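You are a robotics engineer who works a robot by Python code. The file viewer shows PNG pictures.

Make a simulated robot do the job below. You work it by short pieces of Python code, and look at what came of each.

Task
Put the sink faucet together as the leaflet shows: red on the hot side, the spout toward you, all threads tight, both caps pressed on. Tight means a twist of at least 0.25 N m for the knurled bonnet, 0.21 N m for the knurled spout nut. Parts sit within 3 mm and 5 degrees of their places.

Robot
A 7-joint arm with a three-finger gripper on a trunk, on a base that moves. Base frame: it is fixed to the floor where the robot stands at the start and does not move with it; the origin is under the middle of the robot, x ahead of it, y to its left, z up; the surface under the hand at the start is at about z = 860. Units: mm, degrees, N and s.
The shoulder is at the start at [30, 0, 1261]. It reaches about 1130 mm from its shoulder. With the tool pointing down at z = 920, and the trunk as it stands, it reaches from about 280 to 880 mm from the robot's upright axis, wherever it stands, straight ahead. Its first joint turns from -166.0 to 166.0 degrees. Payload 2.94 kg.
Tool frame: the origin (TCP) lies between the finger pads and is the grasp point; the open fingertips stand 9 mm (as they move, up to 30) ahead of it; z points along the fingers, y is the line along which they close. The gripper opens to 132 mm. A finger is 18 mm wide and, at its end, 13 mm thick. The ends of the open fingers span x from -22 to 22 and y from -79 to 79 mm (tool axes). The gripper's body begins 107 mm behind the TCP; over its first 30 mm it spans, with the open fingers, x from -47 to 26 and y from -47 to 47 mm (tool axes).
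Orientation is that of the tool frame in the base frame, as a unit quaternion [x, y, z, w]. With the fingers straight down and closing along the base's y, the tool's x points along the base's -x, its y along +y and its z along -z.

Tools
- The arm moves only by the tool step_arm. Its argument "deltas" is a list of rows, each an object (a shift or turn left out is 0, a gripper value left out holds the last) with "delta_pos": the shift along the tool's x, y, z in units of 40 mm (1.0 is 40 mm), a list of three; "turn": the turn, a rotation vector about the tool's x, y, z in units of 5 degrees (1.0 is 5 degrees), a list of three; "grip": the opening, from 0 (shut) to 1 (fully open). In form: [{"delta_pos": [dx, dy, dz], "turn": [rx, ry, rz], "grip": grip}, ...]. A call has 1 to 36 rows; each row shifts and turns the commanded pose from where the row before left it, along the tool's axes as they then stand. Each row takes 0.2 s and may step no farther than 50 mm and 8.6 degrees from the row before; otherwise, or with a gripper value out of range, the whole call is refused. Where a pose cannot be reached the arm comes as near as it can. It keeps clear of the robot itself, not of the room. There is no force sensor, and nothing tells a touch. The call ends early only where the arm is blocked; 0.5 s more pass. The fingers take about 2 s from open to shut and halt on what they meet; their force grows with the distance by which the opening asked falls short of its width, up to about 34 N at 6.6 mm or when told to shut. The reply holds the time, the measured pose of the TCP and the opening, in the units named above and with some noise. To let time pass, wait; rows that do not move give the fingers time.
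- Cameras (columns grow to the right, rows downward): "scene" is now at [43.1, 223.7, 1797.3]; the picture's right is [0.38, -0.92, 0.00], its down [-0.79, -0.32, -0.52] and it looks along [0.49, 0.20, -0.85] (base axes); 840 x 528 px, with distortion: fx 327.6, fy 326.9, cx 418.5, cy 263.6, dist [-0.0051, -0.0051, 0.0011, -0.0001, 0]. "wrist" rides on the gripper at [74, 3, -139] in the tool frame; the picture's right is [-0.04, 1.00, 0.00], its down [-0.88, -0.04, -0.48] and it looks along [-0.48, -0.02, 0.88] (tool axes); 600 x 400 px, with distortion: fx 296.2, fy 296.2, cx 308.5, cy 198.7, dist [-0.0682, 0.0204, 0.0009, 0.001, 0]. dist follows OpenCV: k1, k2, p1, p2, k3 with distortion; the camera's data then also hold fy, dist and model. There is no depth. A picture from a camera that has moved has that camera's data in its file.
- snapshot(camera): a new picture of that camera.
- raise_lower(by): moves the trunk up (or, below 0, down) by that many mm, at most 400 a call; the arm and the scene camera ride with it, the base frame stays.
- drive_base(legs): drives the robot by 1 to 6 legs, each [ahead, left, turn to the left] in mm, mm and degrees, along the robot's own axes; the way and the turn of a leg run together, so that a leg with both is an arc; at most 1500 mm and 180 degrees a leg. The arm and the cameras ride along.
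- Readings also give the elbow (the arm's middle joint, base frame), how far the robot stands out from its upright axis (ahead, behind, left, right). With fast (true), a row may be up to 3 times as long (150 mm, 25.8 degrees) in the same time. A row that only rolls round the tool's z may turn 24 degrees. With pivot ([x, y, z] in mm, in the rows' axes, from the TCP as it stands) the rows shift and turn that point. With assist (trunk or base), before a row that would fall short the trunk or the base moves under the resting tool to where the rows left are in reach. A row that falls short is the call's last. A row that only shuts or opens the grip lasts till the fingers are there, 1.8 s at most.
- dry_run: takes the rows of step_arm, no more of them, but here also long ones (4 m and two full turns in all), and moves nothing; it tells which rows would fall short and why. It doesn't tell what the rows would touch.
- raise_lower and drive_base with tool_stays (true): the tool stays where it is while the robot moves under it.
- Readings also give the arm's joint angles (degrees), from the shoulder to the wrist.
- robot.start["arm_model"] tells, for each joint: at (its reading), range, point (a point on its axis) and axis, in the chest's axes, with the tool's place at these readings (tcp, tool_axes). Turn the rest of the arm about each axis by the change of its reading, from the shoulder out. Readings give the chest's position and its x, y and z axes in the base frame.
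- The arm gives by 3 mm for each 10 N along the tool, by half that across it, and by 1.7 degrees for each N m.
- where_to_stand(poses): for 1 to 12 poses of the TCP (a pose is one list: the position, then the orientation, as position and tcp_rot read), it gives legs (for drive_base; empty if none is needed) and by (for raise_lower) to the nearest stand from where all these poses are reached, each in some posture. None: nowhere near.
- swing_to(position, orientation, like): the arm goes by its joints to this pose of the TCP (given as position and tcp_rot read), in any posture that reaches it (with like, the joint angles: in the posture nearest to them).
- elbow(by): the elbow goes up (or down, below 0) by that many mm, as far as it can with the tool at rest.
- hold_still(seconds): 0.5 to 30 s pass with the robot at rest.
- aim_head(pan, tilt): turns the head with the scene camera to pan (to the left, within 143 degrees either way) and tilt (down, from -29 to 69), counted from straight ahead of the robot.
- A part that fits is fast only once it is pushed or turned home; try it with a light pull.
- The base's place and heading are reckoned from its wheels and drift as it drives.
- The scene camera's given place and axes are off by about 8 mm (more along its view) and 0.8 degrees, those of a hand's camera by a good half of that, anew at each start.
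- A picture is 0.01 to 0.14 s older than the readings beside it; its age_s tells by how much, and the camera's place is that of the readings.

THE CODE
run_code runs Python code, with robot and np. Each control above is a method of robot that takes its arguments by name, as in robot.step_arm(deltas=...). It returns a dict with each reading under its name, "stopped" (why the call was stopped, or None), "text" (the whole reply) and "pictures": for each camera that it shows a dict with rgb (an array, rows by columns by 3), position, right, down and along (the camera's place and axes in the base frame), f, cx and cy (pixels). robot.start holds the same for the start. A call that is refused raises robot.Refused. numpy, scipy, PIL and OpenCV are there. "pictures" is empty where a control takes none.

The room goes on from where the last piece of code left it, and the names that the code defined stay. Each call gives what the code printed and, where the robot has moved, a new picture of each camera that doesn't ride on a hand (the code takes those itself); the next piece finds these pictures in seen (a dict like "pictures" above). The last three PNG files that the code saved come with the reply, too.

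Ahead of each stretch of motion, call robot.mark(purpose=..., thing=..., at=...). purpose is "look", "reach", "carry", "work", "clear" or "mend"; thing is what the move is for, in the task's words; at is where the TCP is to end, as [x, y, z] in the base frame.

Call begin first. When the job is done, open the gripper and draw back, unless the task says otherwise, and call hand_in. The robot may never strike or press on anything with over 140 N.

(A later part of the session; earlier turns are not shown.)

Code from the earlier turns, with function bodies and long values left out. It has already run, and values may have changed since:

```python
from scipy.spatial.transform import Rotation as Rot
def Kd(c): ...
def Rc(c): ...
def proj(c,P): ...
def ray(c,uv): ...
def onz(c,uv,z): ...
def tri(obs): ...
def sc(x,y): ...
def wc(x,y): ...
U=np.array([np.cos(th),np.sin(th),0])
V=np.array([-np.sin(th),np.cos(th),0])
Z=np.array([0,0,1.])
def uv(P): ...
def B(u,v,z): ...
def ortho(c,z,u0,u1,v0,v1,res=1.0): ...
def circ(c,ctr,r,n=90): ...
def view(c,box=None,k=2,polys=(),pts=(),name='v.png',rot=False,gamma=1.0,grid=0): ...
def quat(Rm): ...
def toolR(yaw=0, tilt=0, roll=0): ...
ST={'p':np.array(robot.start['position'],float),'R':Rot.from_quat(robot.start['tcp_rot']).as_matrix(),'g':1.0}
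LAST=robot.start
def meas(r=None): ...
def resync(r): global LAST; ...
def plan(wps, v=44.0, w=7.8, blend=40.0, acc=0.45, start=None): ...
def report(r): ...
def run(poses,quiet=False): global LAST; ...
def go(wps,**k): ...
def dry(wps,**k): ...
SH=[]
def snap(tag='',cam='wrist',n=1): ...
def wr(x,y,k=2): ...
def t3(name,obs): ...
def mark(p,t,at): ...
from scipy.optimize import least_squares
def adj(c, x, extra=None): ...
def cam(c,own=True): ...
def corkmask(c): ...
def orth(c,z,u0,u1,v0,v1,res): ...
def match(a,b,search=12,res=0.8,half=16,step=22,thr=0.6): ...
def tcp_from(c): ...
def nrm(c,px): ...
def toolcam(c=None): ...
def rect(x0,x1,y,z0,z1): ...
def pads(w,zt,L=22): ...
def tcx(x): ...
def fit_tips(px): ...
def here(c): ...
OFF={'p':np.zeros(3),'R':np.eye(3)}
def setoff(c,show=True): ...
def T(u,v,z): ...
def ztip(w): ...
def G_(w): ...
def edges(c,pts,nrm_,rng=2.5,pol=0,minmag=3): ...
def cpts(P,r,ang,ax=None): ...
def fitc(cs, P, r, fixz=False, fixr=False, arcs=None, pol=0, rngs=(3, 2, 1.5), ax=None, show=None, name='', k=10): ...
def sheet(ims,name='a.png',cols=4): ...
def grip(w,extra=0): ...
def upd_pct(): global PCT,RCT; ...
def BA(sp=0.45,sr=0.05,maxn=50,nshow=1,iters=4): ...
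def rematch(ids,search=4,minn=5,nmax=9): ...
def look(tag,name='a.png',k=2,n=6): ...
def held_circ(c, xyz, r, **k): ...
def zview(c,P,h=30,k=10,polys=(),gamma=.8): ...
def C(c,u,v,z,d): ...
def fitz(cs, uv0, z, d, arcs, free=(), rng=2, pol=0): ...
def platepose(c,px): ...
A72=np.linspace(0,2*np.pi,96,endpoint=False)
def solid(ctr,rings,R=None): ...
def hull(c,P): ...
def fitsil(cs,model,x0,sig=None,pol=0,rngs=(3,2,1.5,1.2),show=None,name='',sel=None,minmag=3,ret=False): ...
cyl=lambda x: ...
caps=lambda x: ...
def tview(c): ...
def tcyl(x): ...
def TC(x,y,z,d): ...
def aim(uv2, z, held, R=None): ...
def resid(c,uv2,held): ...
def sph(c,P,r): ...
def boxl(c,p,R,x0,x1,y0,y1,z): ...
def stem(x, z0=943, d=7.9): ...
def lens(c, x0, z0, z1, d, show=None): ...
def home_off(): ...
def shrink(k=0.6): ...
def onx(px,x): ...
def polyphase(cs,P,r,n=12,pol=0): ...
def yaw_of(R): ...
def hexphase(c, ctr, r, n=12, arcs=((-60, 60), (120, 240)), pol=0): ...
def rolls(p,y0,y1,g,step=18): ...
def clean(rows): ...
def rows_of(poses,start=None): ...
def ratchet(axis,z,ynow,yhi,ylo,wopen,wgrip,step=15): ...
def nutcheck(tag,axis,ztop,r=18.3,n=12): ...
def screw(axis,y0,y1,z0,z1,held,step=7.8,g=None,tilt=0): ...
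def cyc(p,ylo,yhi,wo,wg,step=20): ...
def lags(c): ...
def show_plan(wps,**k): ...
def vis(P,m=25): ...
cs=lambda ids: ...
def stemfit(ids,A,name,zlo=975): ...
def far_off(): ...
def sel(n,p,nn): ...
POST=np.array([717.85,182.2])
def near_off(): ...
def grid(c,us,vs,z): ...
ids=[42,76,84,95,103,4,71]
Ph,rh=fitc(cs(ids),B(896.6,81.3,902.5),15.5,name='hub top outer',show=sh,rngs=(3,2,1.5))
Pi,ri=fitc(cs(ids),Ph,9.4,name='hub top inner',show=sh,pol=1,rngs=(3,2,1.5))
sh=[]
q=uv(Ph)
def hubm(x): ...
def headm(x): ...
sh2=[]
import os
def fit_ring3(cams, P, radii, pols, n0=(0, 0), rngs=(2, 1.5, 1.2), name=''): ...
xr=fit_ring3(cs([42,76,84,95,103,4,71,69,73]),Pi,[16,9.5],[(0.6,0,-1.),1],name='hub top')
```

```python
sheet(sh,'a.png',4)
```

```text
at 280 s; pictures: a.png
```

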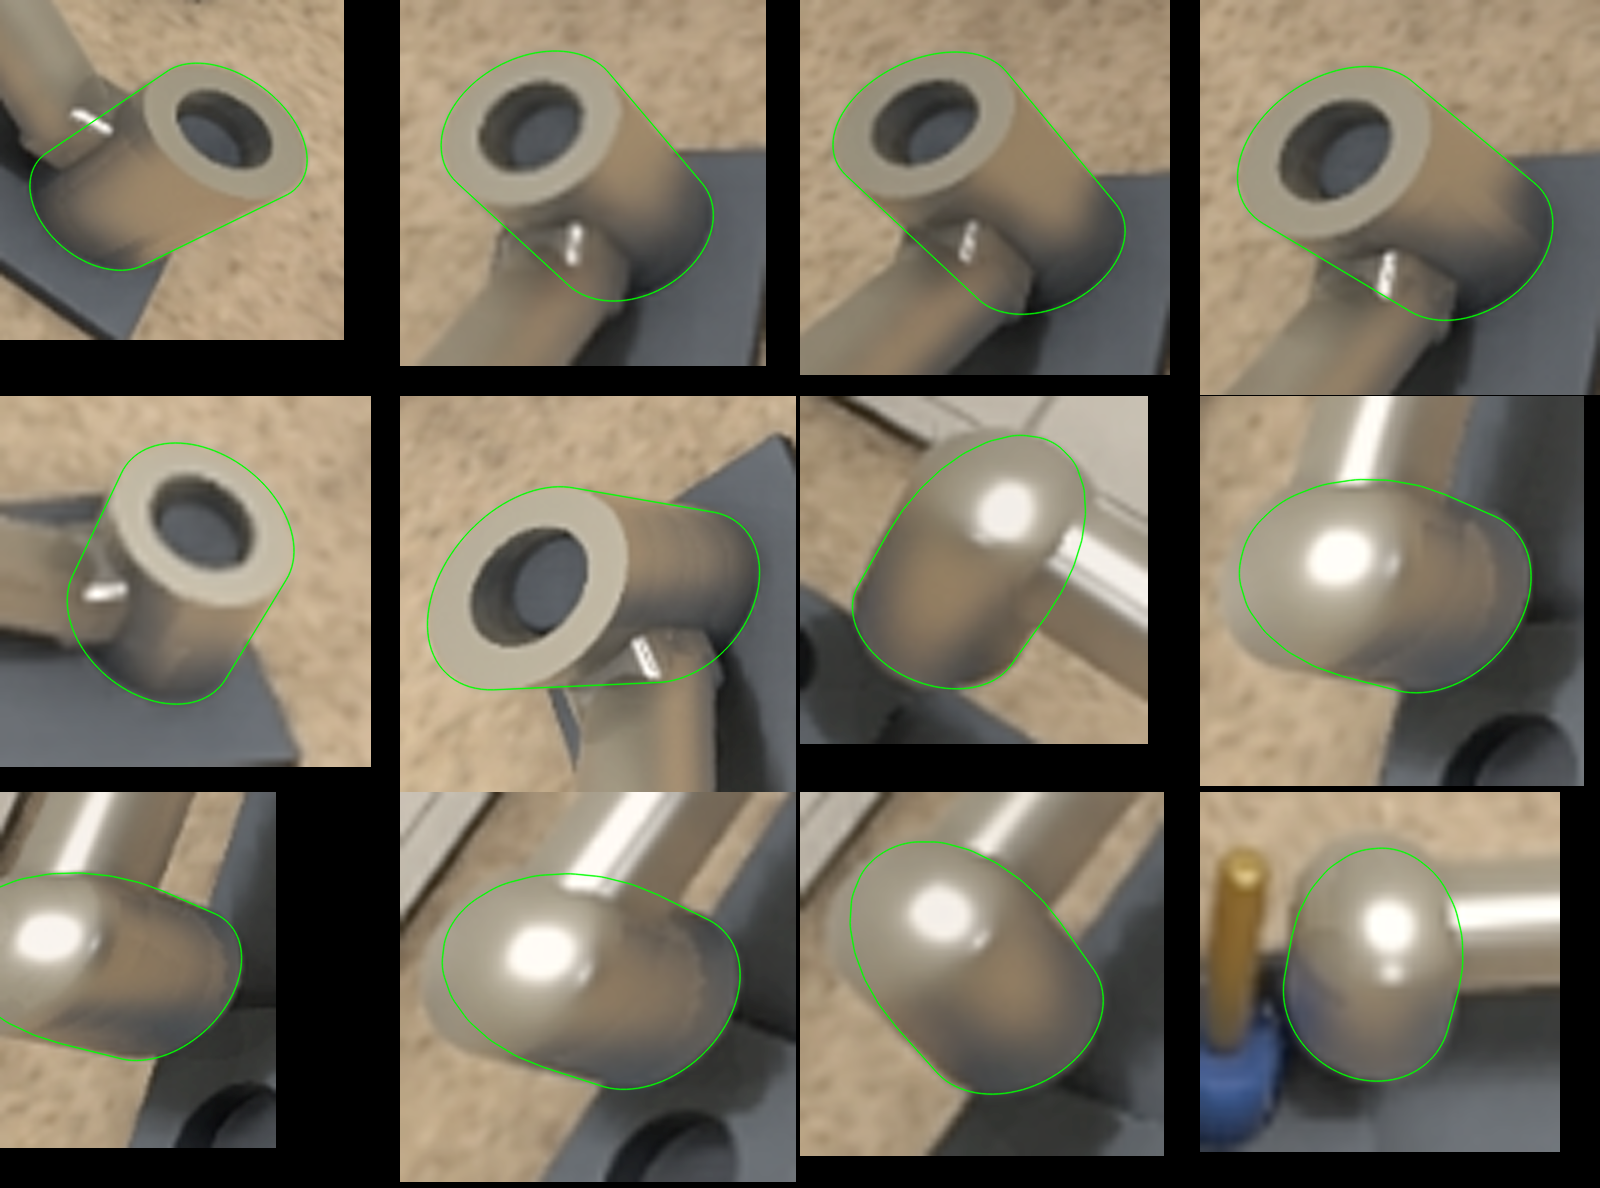

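```python
def frame(n):
    n=n/np.linalg.norm(n); e1=U-(U@n)*n; e1/=np.linalg.norm(e1); return e1,np.cross(n,e1)
def rod(a,b,r):
    ax=frame(b-a); return np.vstack([cpts(a,r,A72,ax),cpts(b,r,A72,ax)])
def hubm2(x):
    n=Z+np.tan(np.radians(x[3]))*U+np.tan(np.radians(x[4]))*V; n/=np.linalg.norm(n); a=B(*x[:3]); return rod(a-n*x[5],a,x[6]/2)
cams=cs([42,95,103,71,4,76,69,84]); sh=[]
def selhub(n,p,nn):
    # leave out the side that the tube covers
    a=proj(cams[n],B(895,82,885)); b=proj(cams[n],B(895,112,890)); d=(b-a)/np.linalg.norm(b-a); return nn@d<0.2
xq=uv(xr[:3])
xhub=fitsil(cams,hubm2,[*xq,0,3,40.4,31.83],sig=[.02,.02,.02,5,5,2,.03],sel=selhub,show=sh,name='hub',rngs=(2,1.5,1.2))
sheet(sh,'a.png',4); sh=[]
cams=cs([42,95,84,4,103])
def tub(x): return rod(B(x[0],112,x[1]),B(x[2],152,x[3]),x[4]/2)
def seltub(n,p,nn):
    a=proj(cams[n],B(894.5,112,893)); b=proj(cams[n],B(893.5,152,918)); d=(b-a)/np.linalg.norm(b-a); return np.abs(nn@d)<0.2
xt=fitsil(cams,tub,[894.5,893,893.6,918,20],sig=[.5,10,.5,10,3],sel=seltub,show=sh,name='tube',rngs=(6,4,3,2,1.5))
sheet(sh,'b.png',3)
```

```text
hub [895.14, 82.77, 905.78, 0.37, 2.93, 40.01, 31.83] n 692 mad 0.15
tube [894.91, 889.31, 893.13, 913.19, 18.77] n 388 mad 0.11
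at 280 s; pictures: a.png, b.png
```

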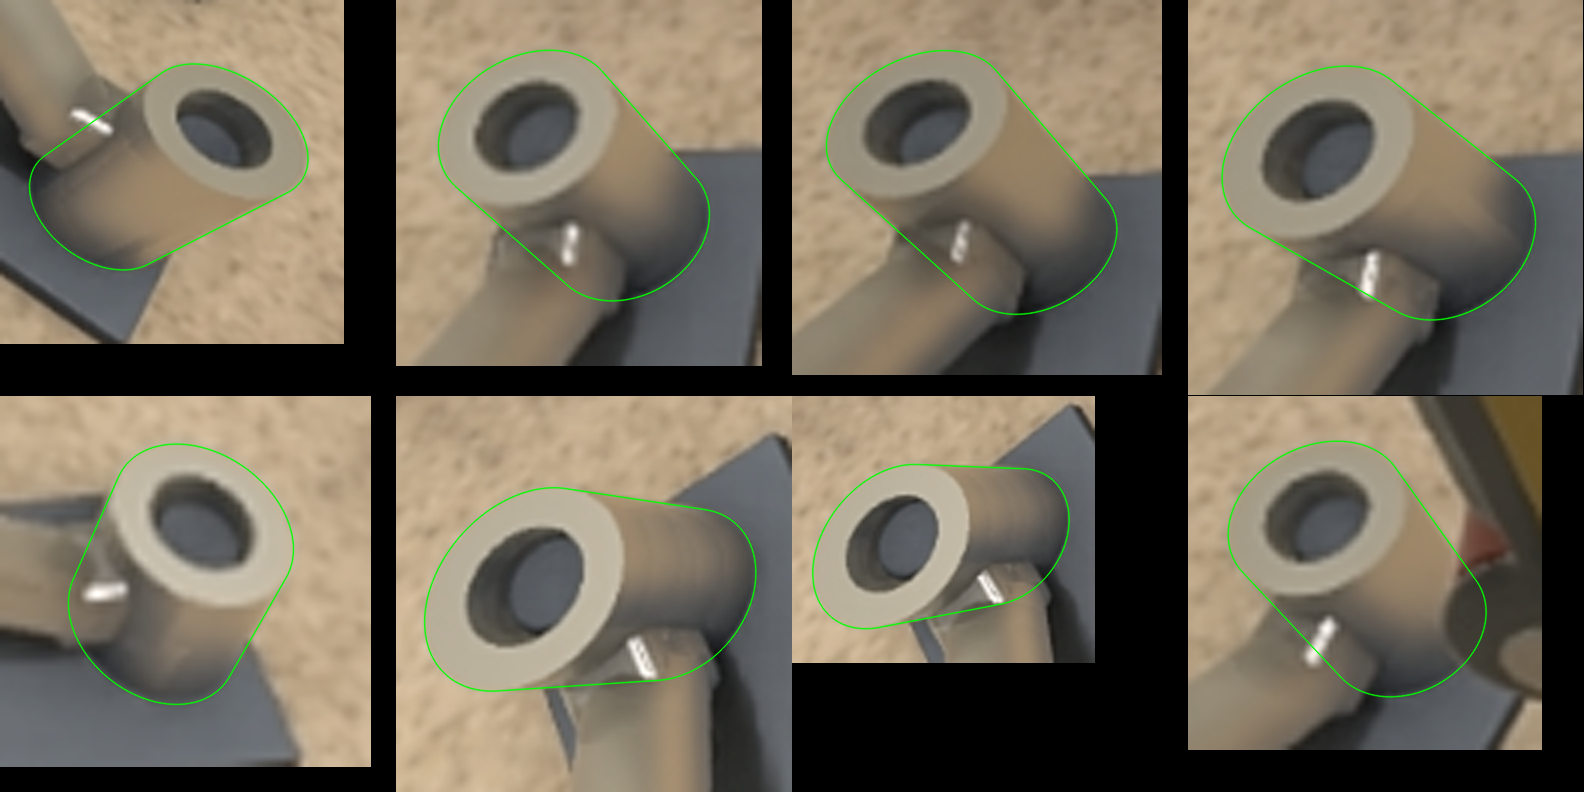

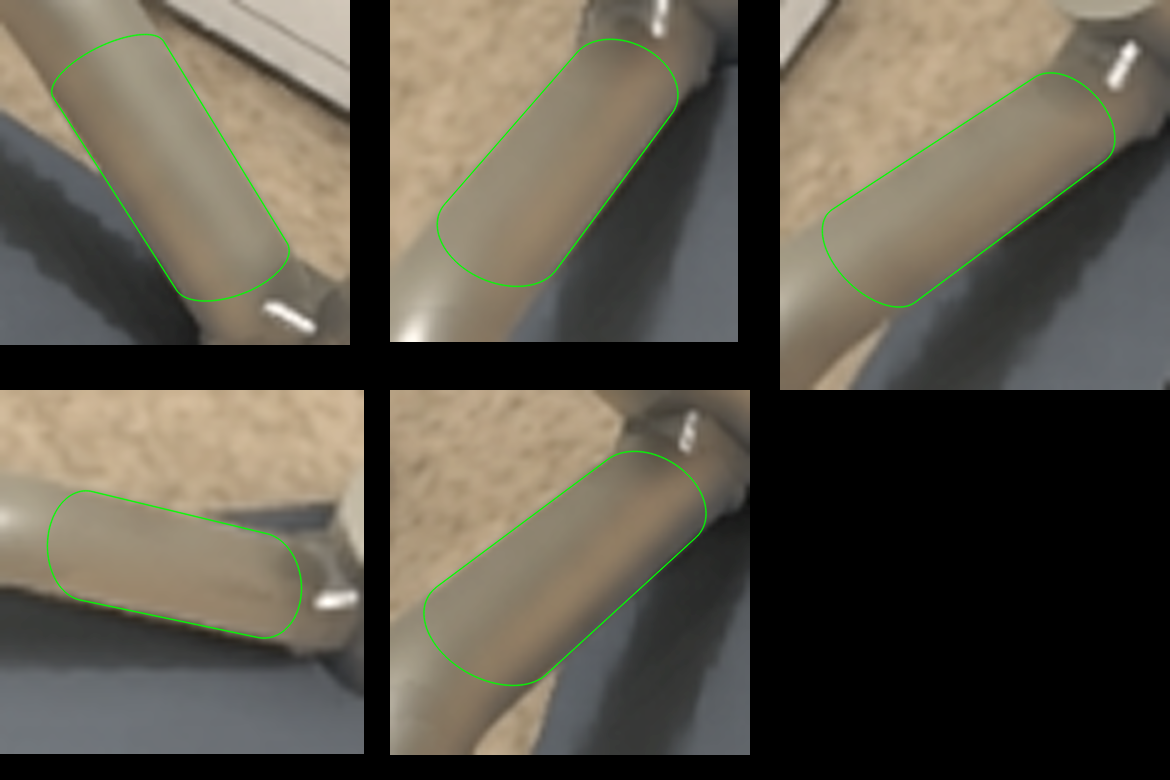

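```python
home_off(); OFF['p']=B(0.6,2.3,-0.4)-B(0,0,0)
GP=np.array([894.0,136.0])
mark('reach','spout',B(*GP,917.6))
R=toolR(-88.7)
wps=[(ST['p']+Z*88,R,None),(T(800,162,1045),R,G_(38)),(T(*GP,975),R,G_(36)),(aim(GP,917.6,(0,0.5,14),R),R,G_(34),20)]
ps=plan(wps,blend=22); print([np.round(uv(q[0])).tolist() for q in ps]); run(ps)
c=look('at spout',k=2); cSP=c
resid(c,GP,(0,0.5,14))
xr2=fit_ring3([cam(c)]+cs([42,76,95,103,4,71]),xr[:3],[16,9.5],[(0.6,0,-1.),1],n0=(0,3),name='hub top')
```

```text
[[716.0, 180.0, 978.0], [716.0, 180.0, 1016.0], [734.0, 176.0, 1047.0], [775.0, 166.0, 1046.0], [813.0, 156.0, 1035.0], [846.0, 147.0, 1011.0], [879.0, 138.0, 986.0], [892.0, 134.0, 963.0], [893.0, 134.0, 944.0], [893.0, 134.0, 927.0], [893.0, 134.0, 918.0]]
t 283.1 uvz [893.2 133.5 919.3] err(uvz) [ 0.3 -0.3  1.3] rot err [0.16, 0.05, -0.23] w 34.4 J [3.7, 31.7, 34.8, 77.8, 0.2, 35.2, 85.1] stopped None
cam in tool [78.0, 2.35, -142.47] rot [0.43, -0.14, -0.37] table 858.53 sd [0.06, 0.27, 0.48, 0.01, 0.01, 0.01, 0.55] mad 0.16
  105 at spout ex [-0.24, -0.21, 0.04, 0.04, -0.07, 0.02] sd [0.09, 0.07, 0.09] links 822
true tcp [892.5, 134.07, 919.07] off [-0.41, 0.34, 1.07] rot(u,v,z) [0.09, -0.14, -0.19] reading off [ 0.3 -0.3  1.3]
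held point at [893.03, 134.1, 905.07] miss [-0.97, -1.9]
hub top [895.22, 82.77, 905.47] lean [-0.21, 3.72] dia [31.86, 18.81] mad 0.1
at 283 s; pictures: scene, a.png
```

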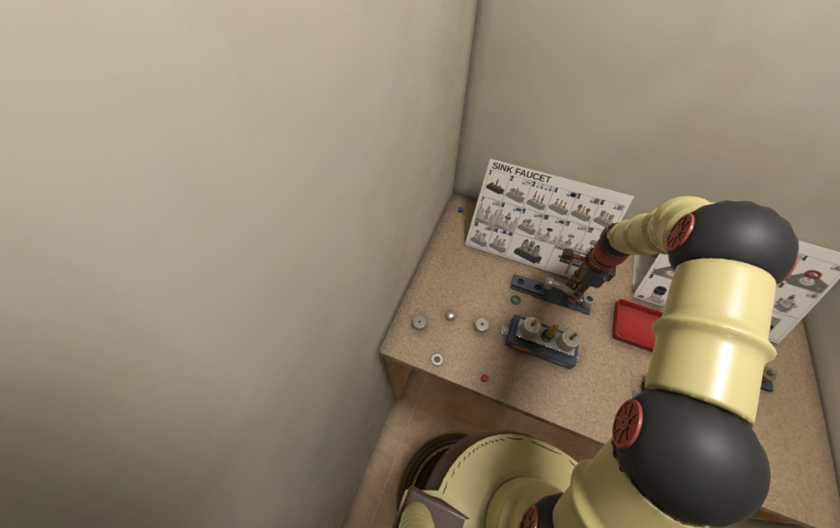

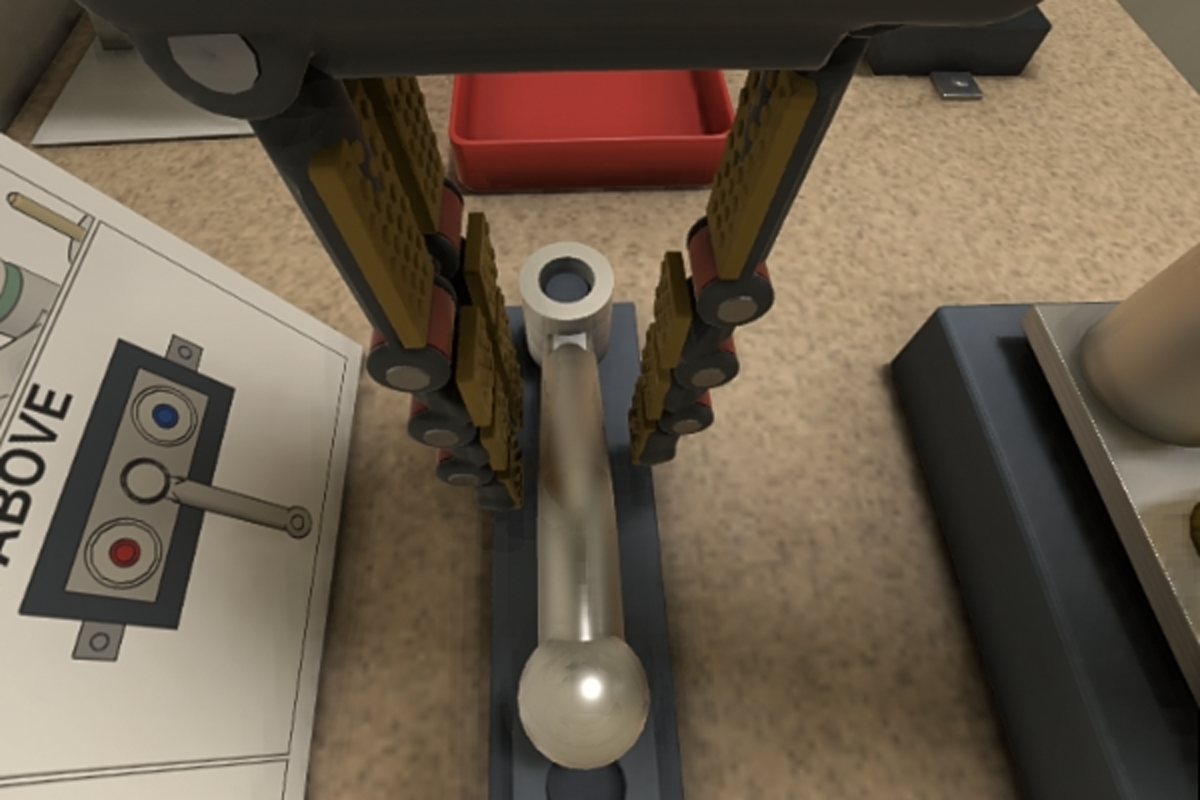

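```python
sh=[]
# head as a ball: its outline from above
def ballm(x):
    a=np.radians(np.arange(-80,81,10)); r=x[3]/2
    return solid(B(x[0],x[1],0),[(x[2]+r*np.sin(t),r*np.cos(t)) for t in a])
cc=cam(cSP)
Phd,rhd=fitc([cc],B(892.3,209,928),13.5,fixr=True,show=sh,name='head',rngs=(4,3,2,1.5),arcs=[[(-40,220)]])
pp=aim((894.0,134.6),918.2,(0,0.5,14))
run([(pp,ST['R'],G_(26)),(pp,ST['R'],G_(10))])
c=look('spout held',k=2); cSH=c
x1=fit_ring3([cam(c)],xr[:3],[16,9.5],[(0.6,0,-1.),1],n0=(0,3),name='hub top (single view)')
x0=fit_ring3([cam(cSP)],xr[:3],[16,9.5],[(0.6,0,-1.),1],n0=(0,3),name='hub top before (single view)')
fitc([cam(c)],Phd,13.5,fixr=True,show=sh,name='head',rngs=(3,2,1.5),arcs=[[(-40,220)]])
sheet(sh,'b.png')
```

```text
head uvz [892.2, 209.21, 927.61] dia 27.0 n 54 mad 0.09
t 284.4 uvz [894.1 135.6 917.4] err(uvz) [0.3 1.4 0.3] rot err [0.05, -0.16, -0.07] w 19.0 J [3.6, 32.1, 34.7, 77.5, 0.1, 35.3, 85.2] stopped None
cam in tool [78.0, 2.35, -142.48] rot [0.43, -0.14, -0.37] table 858.54 sd [0.06, 0.27, 0.48, 0.01, 0.01, 0.01, 0.55] mad 0.16
  106 spout held ex [0.89, -0.61, 0.24, 0.05, 0.06, -0.02] sd [0.09, 0.07, 0.08] links 919
true tcp [894.37, 134.95, 917.46] off [0.49, 0.72, 0.33] rot(u,v,z) [0.03, -0.09, -0.15] reading off [0.3 1.4 0.3]
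hub top (single view) [895.96, -152.48, 626.14] lean [-0.01, 3.63] dia [89.76, 52.91] mad 0.07
hub top before (single view) [918.53, -1257.21, -714.89] lean [-0.19, 3.8] dia [362.85, 214.05] mad 0.05
head uvz [893.49, 209.19, 927.78] dia 27.0 n 54 mad 0.09
at 284 s; pictures: scene, a.png, b.png
```

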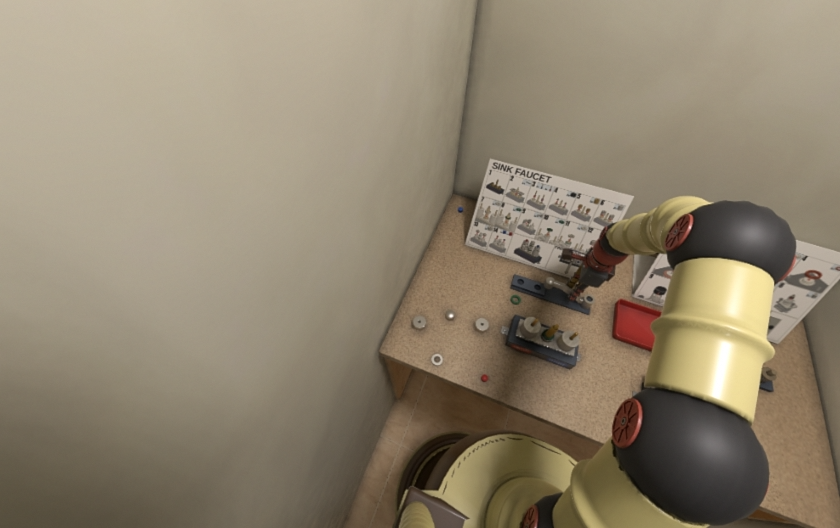

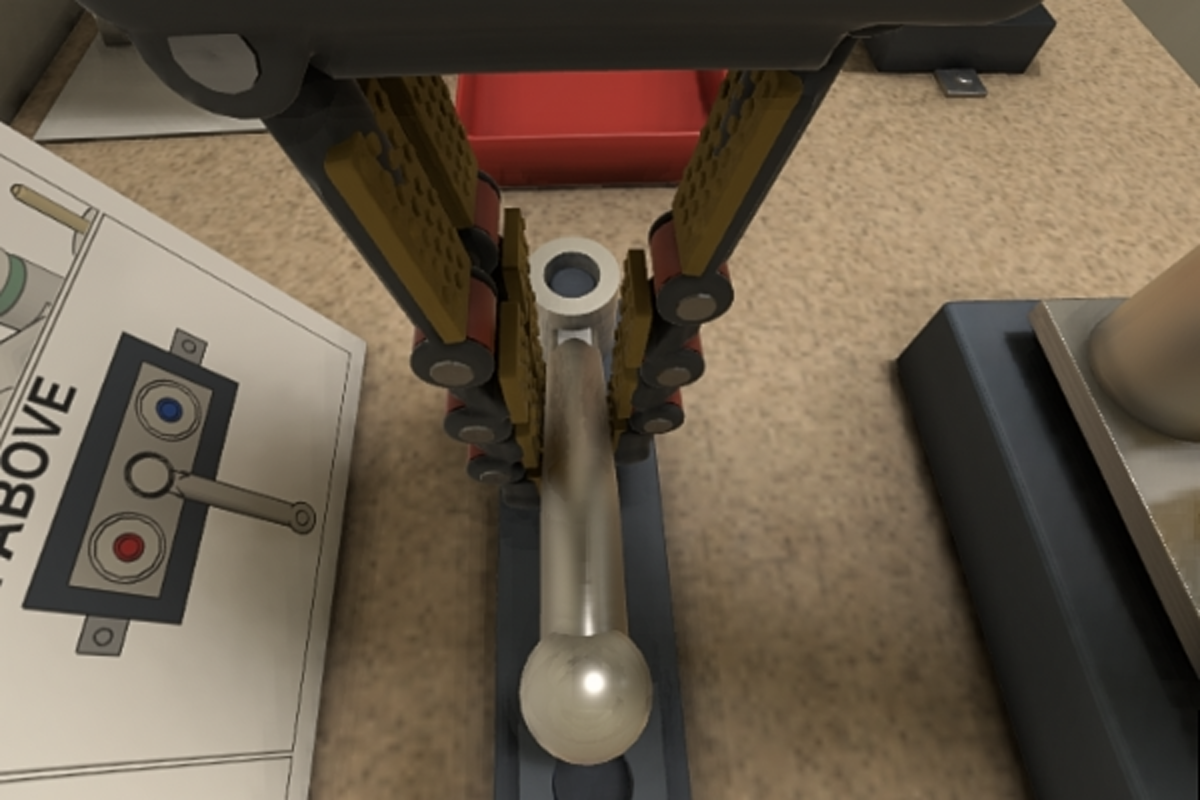

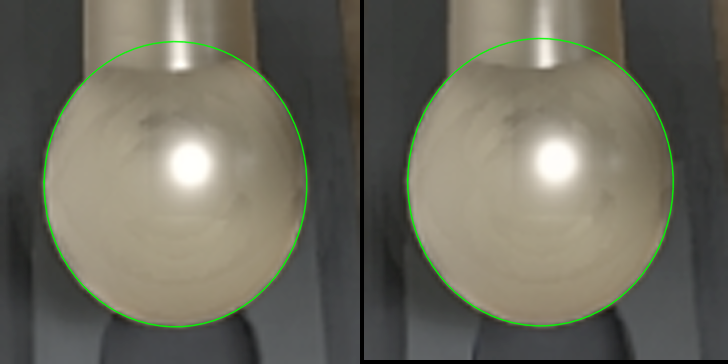

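```python
# spout frame: origin hub top centre, e3 up the hub, e1 toward the head
def sp_frame(lean_u,lean_v,head,hub):
    n=Z+np.tan(np.radians(lean_u))*U+np.tan(np.radians(lean_v))*V; n/=np.linalg.norm(n)
    e1=head-hub; e1=e1-(e1@n)*n; e1/=np.linalg.norm(e1); return np.c_[e1,np.cross(n,e1),n]
hub0=xr2[:3]; F0=sp_frame(-0.05,3.45,Phd,hub0); HEADL=F0.T@(Phd-hub0); print('head in spout frame',HEADL)
def sp_fit(c,P,F,show=None,rngs=(3,2,1.5,1.2),outer_arcs=((-60,50),(130,240))):
    cc=cam(c); x=np.zeros(6)
    feats=[(np.zeros(3),15.93,(0.6,0,-1.),np.concatenate([np.arange(a,b,4.) for a,b in outer_arcs])),(np.zeros(3),9.41,1,np.arange(0,360,4.)),(HEADL,13.5,0,np.arange(-130,131,3.))]
    def pts(x,k,ang):
        Fx=Rot.from_rotvec(x[3:]).as_matrix()@F; return cpts(P+x[:3]+Fx@feats[k][0],feats[k][1],ang,(Fx[:,0],Fx[:,1]))
    for rg in rngs:
        obs=[]
        for k,(o,r,pol,an) in enumerate(feats):
            ang=np.radians(an); p=proj(cc,pts(x,k,ang)); t=proj(cc,pts(x,k,ang+.01))-p; t/=np.linalg.norm(t,axis=1)[:,None]
            nn=np.c_[t[:,1],-t[:,0]]; nn*=np.sign(((p-p.mean(0))*nn).sum(1))[:,None]; e,ok=edges(cc,p,nn,rg,pol); obs.append((k,ang[ok],e[ok],nn[ok]))
        s=least_squares(lambda x:np.concatenate([((proj(cc,pts(x,k,a))-e)*nn).sum(1) for k,a,e,nn in obs]),x,loss='cauchy',f_scale=.2,x_scale=[1,1,1,.01,.01,.01]); x=s.x
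    F2=Rot.from_rotvec(x[3:]).as_matrix()@F; P2=P+x[:3]; n=F2[:,2]; p,R=here(c)
    print('hub top',np.round(uv(P2),2).tolist(),'lean',np.round(np.degrees([n@U,n@V]),2).tolist(),'dir',round(np.degrees(np.arctan2(F2[:,0]@V,F2[:,0]@U))%360,2),'mad',np.median(np.abs(s.fun)).round(2),'| in tool',np.round(R.T@(P2-p),2).tolist(),'axis',np.round(np.degrees((R.T@n)[:2]),2).tolist())
    if show is not None:
        a=np.linspace(0,6.3,60); show.append(zview(cc,P2,34,6,[proj(cc,pts(x,k,a)) for k in (0,1)])); show.append(zview(cc,P2+F2@HEADL,42,5,[proj(cc,pts(x,2,a))]))
    return P2,F2,R.T@(P2-p),R.T@F2
sh=[]
a=sp_fit(cSP,hub0,F0,sh); b=sp_fit(cSH,hub0,F0,sh); sheet(sh,'a.png')
SPp,SPF=b[2],b[3]
```

```text
head in spout frame [124.9  -0.   29.7]
hub top [895.21, 82.87, 905.62] lean [-0.21, 3.56] dir 91.34 mad 0.07 | in tool [-51.29, 1.7, 13.38] axis [3.65, 0.0]
hub top [895.27, 82.83, 905.54] lean [-0.04, 3.46] dir 90.81 mad 0.08 | in tool [-52.14, -0.16, 11.89] axis [3.49, 0.12]
at 284 s; pictures: a.png
```

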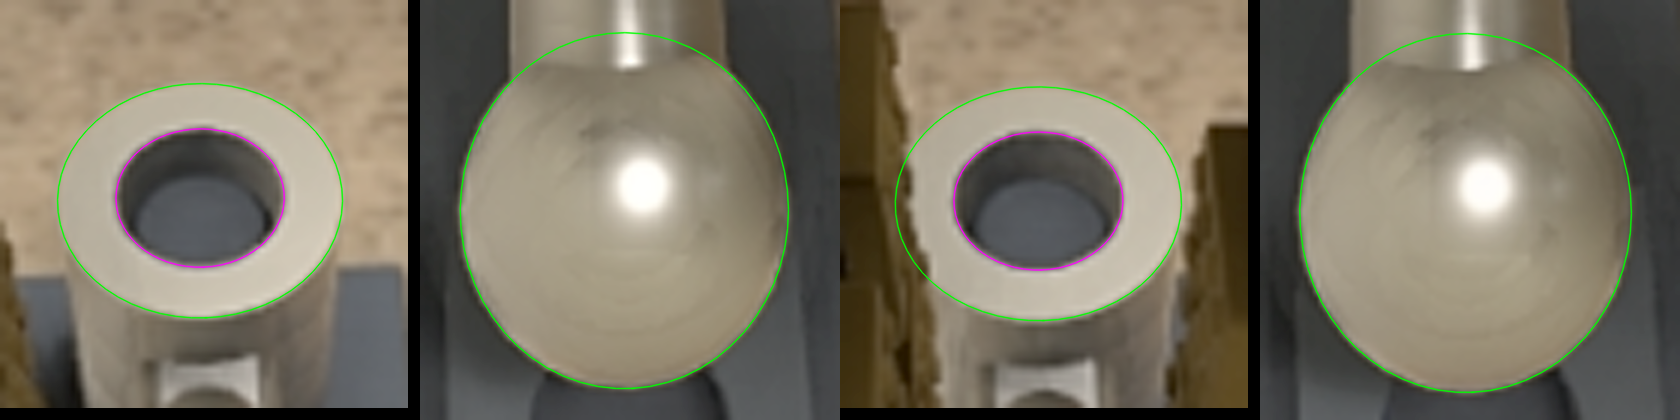

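```python
def sp_target(ztop,dirdeg=181.3):
    e1=np.cos(np.radians(dirdeg))*U+np.sin(np.radians(dirdeg))*V; Ft=np.c_[e1,np.cross(Z,e1),Z]
    Rt=Ft@SPF.T; P=B(*POST,ztop)-Rt@SPp
    return P-OFF['p'],OFF['R'].T@Rt
p0=ST['p'].copy(); R0_=ST['R'].copy()
near_off(); OFF['p']=B(0.7,2.2,-0.3)-B(0,0,0)
pe,Re=sp_target(1046); print(uv(pe),yaw_of(Re))
Rm=lambda f:R0_@Rot.from_rotvec(Rot.from_matrix(R0_.T@Re).as_rotvec()*f).as_matrix()
mark('carry','spout onto the post',sp_target(974.7)[0]+OFF['p'])
wps=[(p0+Z*38+V*1.1,R0_,None,12),(p0+Z*95-U*8,Rm(.1),None),(T(780,160,1085),Rm(.55),None),(pe+Z*24,Re,None),(pe,Re,None,14)]
ps=plan(wps,blend=20)
for q in ps:
    hb=uv(q[0]+q[1]@(SPp-40*SPF[:,2])); hd=uv(q[0]+q[1]@(SPp+SPF@HEADL)); print(np.round(uv(q[0])),round(yaw_of(q[1])),'hub bottom',np.round(hb),'head',np.round(hd))
dry(wps,blend=20)
```

```text
[ 665.9  178.7 1061.3] 1.7600397816252666
[894. 134. 922.] -89 hub bottom [895.  80. 871.] head [893. 209. 933.]
[894. 135. 933.] -89 hub bottom [895.  80. 881.] head [893. 209. 943.]
[894. 135. 945.] -89 hub bottom [895.  80. 893.] head [893. 209. 955.]
[893. 135. 961.] -88 hub bottom [895.  81. 909.] head [891. 209. 971.]
[ 886.  135. 1004.] -81 hub bottom [894.  81. 952.] head [ 875.  208. 1014.]
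[ 869.  138. 1024.] -73 hub bottom [884.  86. 971.] head [ 848.  209. 1035.]
[ 849.  142. 1038.] -66 hub bottom [871.  93. 985.] head [ 819.  210. 1049.]
[ 829.  147. 1051.] -58 hub bottom [857. 101. 998.] head [ 790.  210. 1063.]
[ 809.  151. 1065.] -50 hub bottom [ 842.  110. 1012.] head [ 762.  209. 1077.]
[ 788.  156. 1078.] -43 hub bottom [ 827.  119. 1025.] head [ 734.  206. 1091.]
[ 768.  160. 1085.] -35 hub bottom [ 810.  129. 1031.] head [ 707.  203. 1098.]
[ 746.  164. 1085.] -27 hub bottom [ 793.  139. 1031.] head [ 681.  198. 1099.]
[ 725.  168. 1085.] -19 hub bottom [ 774.  150. 1031.] head [ 656.  193. 1099.]
[ 703.  172. 1085.] -12 hub bottom [ 754.  161. 1031.] head [ 631.  187. 1099.]
[ 682.  176. 1085.] -4 hub bottom [ 733.  172. 1030.] head [ 609.  182. 1100.]
[ 667.  178. 1080.] 2 hub bottom [ 718.  180. 1025.] head [ 593.  177. 1094.]
[ 666.  179. 1068.] 2 hub bottom [ 717.  180. 1013.] head [ 592.  177. 1082.]
[ 666.  179. 1061.] 2 hub bottom [ 717.  180. 1006.] head [ 592.  177. 1076.]
18 rows; every row is in reach
at 284 s; pictures: scene
```

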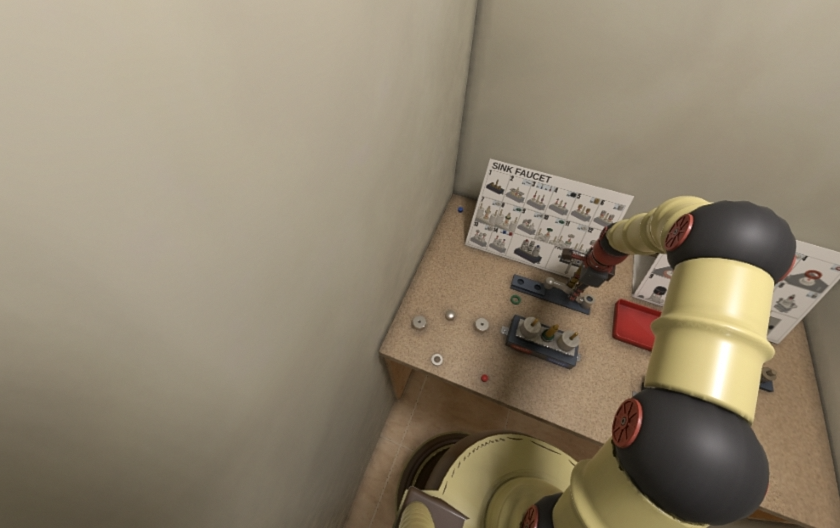

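```python
go([(p0+Z*40+V*1.1,R0_,None,13)])
c=look('spout lifted',k=2)
p_,R_=here(c); b=sp_fit(c,p_+R_@SPp,R_@SPF); SPp,SPF=b[2],b[3]
```

```text
t 285.9 uvz [893.3 137.6 958.6] err(uvz) [-0.6  2.3  1.5] rot err [0.1, -0.05, -0.23] w 19.0 J [3.4, 28.6, 33.5, 79.1, 0.1, 38.5, 85.5] stopped None
cam in tool [77.99, 2.36, -142.48] rot [0.43, -0.14, -0.37] table 858.57 sd [0.06, 0.27, 0.48, 0.01, 0.01, 0.01, 0.55] mad 0.16
  107 spout lifted ex [0.96, 0.21, 0.14, -0.02, -0.02, 0.02] sd [0.09, 0.07, 0.09] links 1187
true tcp [894.25, 137.44, 958.15] off [0.38, 2.11, 1.01] rot(u,v,z) [0.03, -0.05, -0.18] reading off [-0.6  2.3  1.5]
hub top [895.14, 85.3, 946.29] lean [-0.04, 3.53] dir 90.77 mad 0.08 | in tool [-52.15, -0.14, 11.83] axis [3.55, 0.08]
at 286 s; pictures: scene, a.png
```

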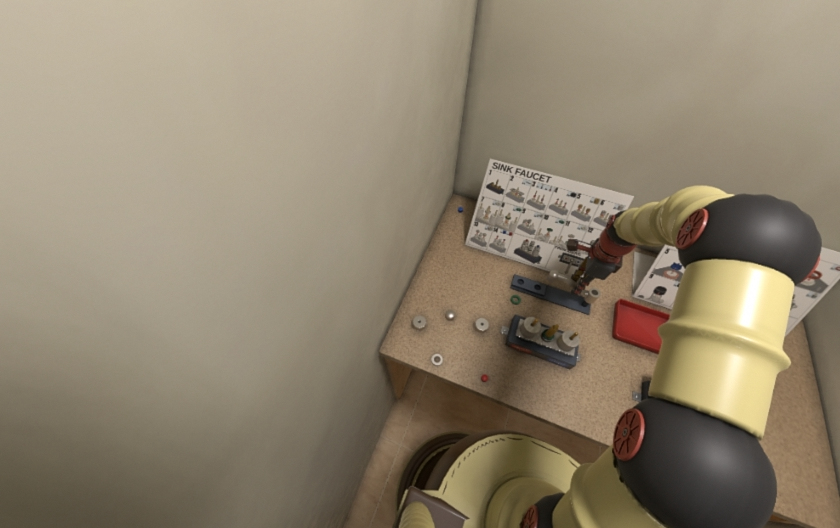

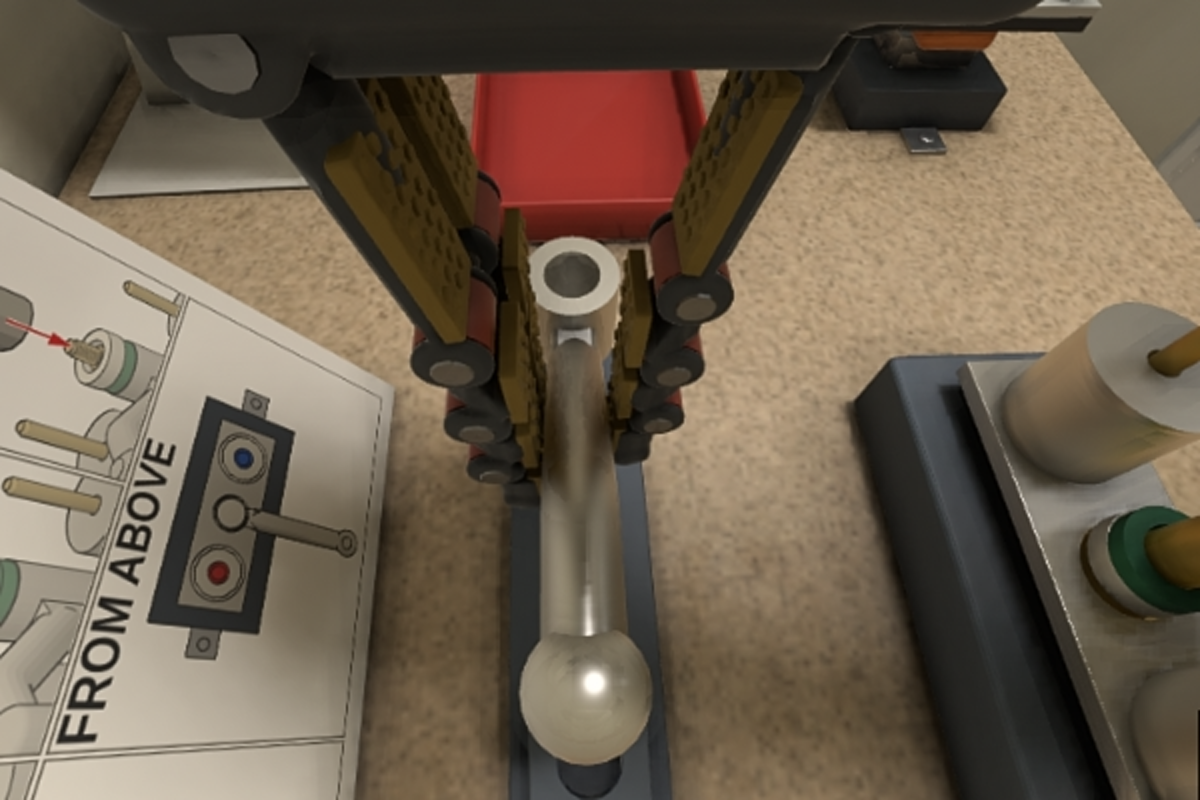

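```python
near_off(); OFF['p']=B(0.7,2.2,-0.3)-B(0,0,0)
pe,Re=sp_target(1034)
wps=[(p0+Z*95-U*8,Rm(.1),None),(T(780,160,1080),Rm(.55),None),(pe+Z*30,Re,None),(pe,Re,None,13)]
go(wps,blend=18)
c=look('spout over post',k=2); sh=[]
p_,R_=here(c); b=sp_fit(c,p_+R_@SPp,R_@SPF,sh); print('hub bottom',uv(b[0]-40*b[1][:,2]), POST); sheet(sh,'b.png')
```

```text
t 289.5 uvz [ 665.6  182.8 1050.1] err(uvz) [-0.3  4.2  0.8] rot err [-0.07, 0.09, -0.32] w 19.0 J [-1.1, -4.1, 39.0, 112.2, 0.4, 36.3, -0.5] stopped None
cam in tool [77.98, 2.35, -142.56] rot [0.43, -0.14, -0.37] table 858.64 sd [0.06, 0.26, 0.48, 0.01, 0.01, 0.01, 0.55] mad 0.16
  108 spout over post ex [0.62, 0.44, -0.45, -0.06, -0.08, -0.06] sd [0.12, 0.15, 0.07] links 1389
true tcp [666.24, 182.58, 1049.77] off [0.38, 3.93, 0.43] rot(u,v,z) [-0.12, 0.08, -0.39] reading off [-0.3  4.2  0.8]
hub top [717.01, 183.54, 1035.98] lean [0.0, -13.17] dir 177.92 mad 0.49 | in tool [-51.55, -0.27, 10.57] axis [3.81, -13.05]
hub bottom [717.  192.7 997.1] [717.9 182.2]
at 289 s; pictures: scene, a.png, b.png
```

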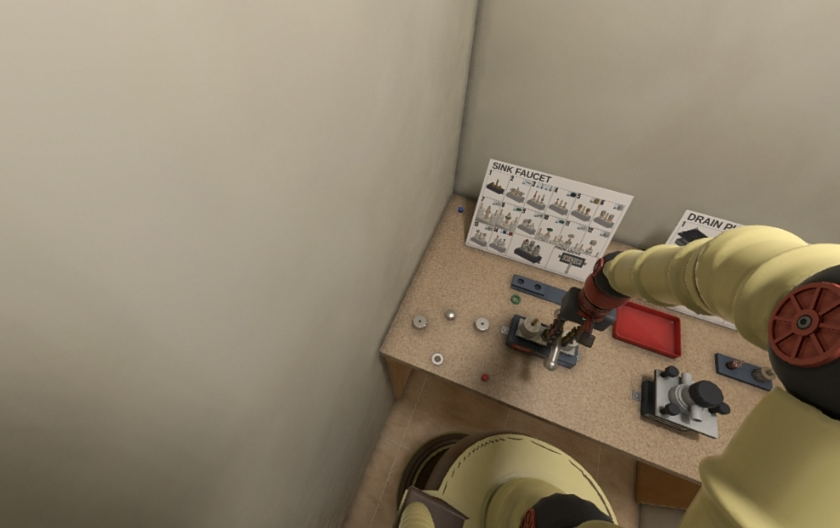

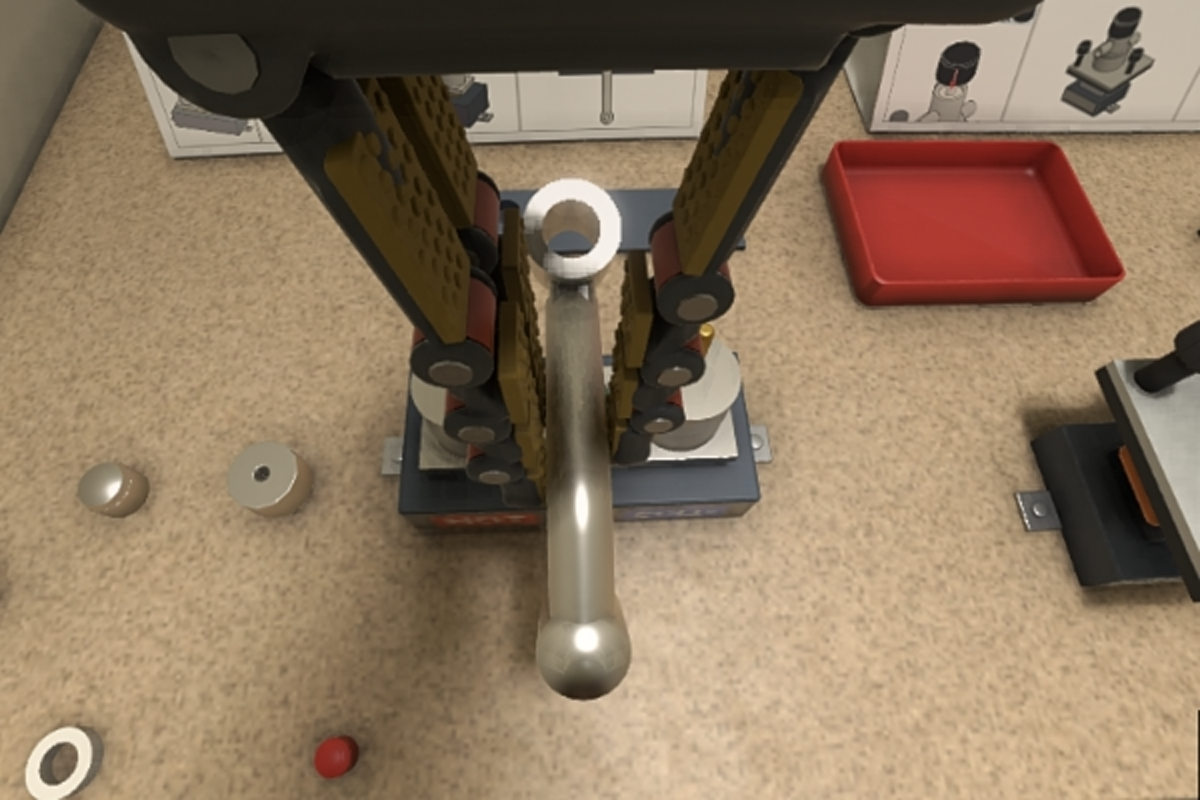

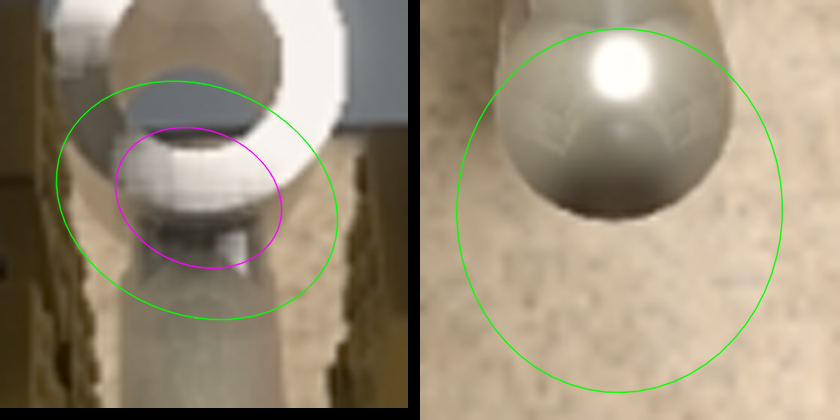

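```python
cP=c; p_,R_=here(c); cc=cam(c)
hubpx=wr(572,231); headpx=wr(584,651)
def guess(x):
    Rr=Rot.from_rotvec([0,np.radians(x[0]),0]).as_matrix(); piv=np.array([0,0,14.])
    P=p_+R_@(piv+Rr@(SPp-piv)+np.array([x[1],x[3],x[2]])); F=R_@Rr@SPF; return P,F
def f(x):
    P,F=guess(x); hd=P+F@HEADL
    return np.r_[proj(cc,P)-hubpx,proj(cc,hd)-headpx,(296*27/((hd-cc['position'])@cc['along'])-50)*.5,x[1]*.05,x[2]*.05]
s=least_squares(f,[-25,0,0,0]); print(s.x,s.fun)
P,F=guess(s.x); sh=[]
b=sp_fit(c,P,F,sh,rngs=(5,4,3,2,1.5),outer_arcs=((0,360),)); sheet(sh,'b.png')
print('hub bottom',uv(b[0]-40*b[1][:,2]),'head',uv(b[0]+b[1]@HEADL))
view(seen['scene'],(490,270,630,390),7,name='a.png');
```

```text
[-22.7 -14.5   9.9  -0.5] [ 0.1  0.  -0.1 -0.   0.  -0.7  0.5]
hub top [725.43, 183.64, 1048.27] lean [-25.74, -0.41] dir 180.98 mad 0.14 | in tool [-59.18, -0.34, -2.22] axis [28.91, 0.31]
hub bottom [ 743.4  183.9 1012.5] head [ 600.5  181.5 1018.7]
at 289 s; pictures: b.png, a.png
```

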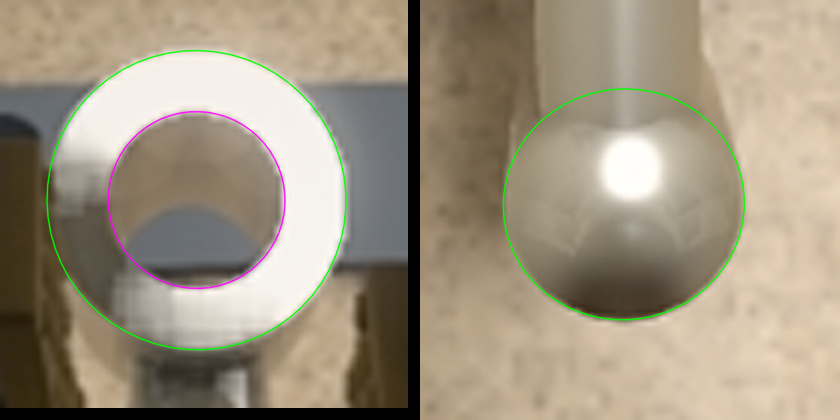

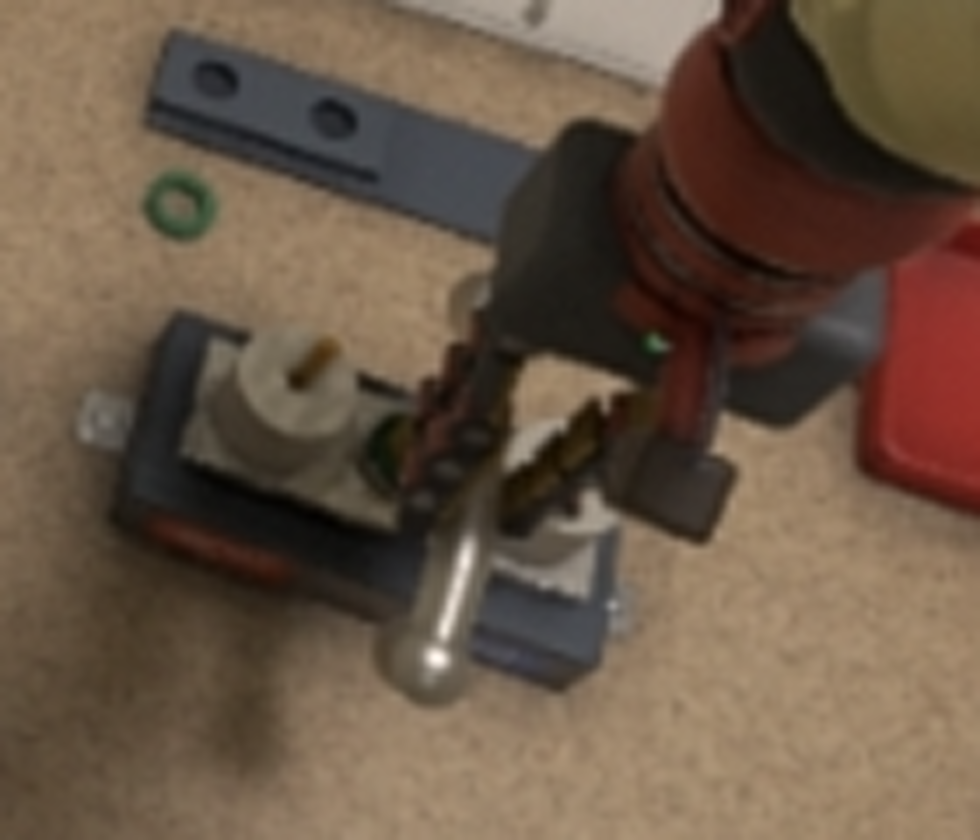

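```python
print(LAST['text'])
c=look('spout pitched',k=2); cP2=c
d=np.abs(cP2['rgb'].astype(int)-cP['rgb'].astype(int)); print('diff',d.mean(),d[40:330,270:350].mean())
view(c,(255,30,365,330),4,name='b.png',rot=True,gamma=.8)
s=robot.snapshot(camera='scene'); print(s['pictures']['scene']['position'],seen['scene']['position'])
```

```text
t: 289.5
position: [470.2, 505.3, 1050.1]
tcp_rot: [-0.285, 0.958, -0.007, -0.031]
width: 19.0
joint angles: [-1.1, -4.1, 39.0, 112.2, 0.4, 36.3, -0.5]
elbow: [263.6, 369.0, 1644.4]
joints allow a turn about the tool's z of: [170.0, -170.0]
trunk travel left (down, up): [-325.0, 215.0]
robot x, y, heading: [114.5, 276.0, 31.9]
stands out: [492.0, 292.0, 303.0, 270.0]
chest position: [118.4, 276.6, 1260.5]
chest axes: [[0.85, 0.5267, -0.0033], [-0.5267, 0.8501, -0.0011], [0.0023, 0.0027, 1.0]]
head pan, tilt: [22.4, 58.2]
cam in tool [77.97, 2.35, -142.62] rot [0.43, -0.14, -0.37] table 858.7 sd [0.06, 0.26, 0.48, 0.01, 0.01, 0.01, 0.55] mad 0.16
  109 spout pitched ex [0.56, 0.34, -0.45, -0.04, -0.08, -0.06] sd [0.12, 0.13, 0.07] links 1979
true tcp [666.17, 182.55, 1049.79] off [0.32, 3.91, 0.45] rot(u,v,z) [-0.12, 0.06, -0.39] reading off [-0.3  4.2  0.8]
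diff 3.6400041666666665 3.1994827586206895
[  38.   484.5 1797.5] [  38.   484.5 1797.5]
at 289 s; pictures: a.png, b.png
```

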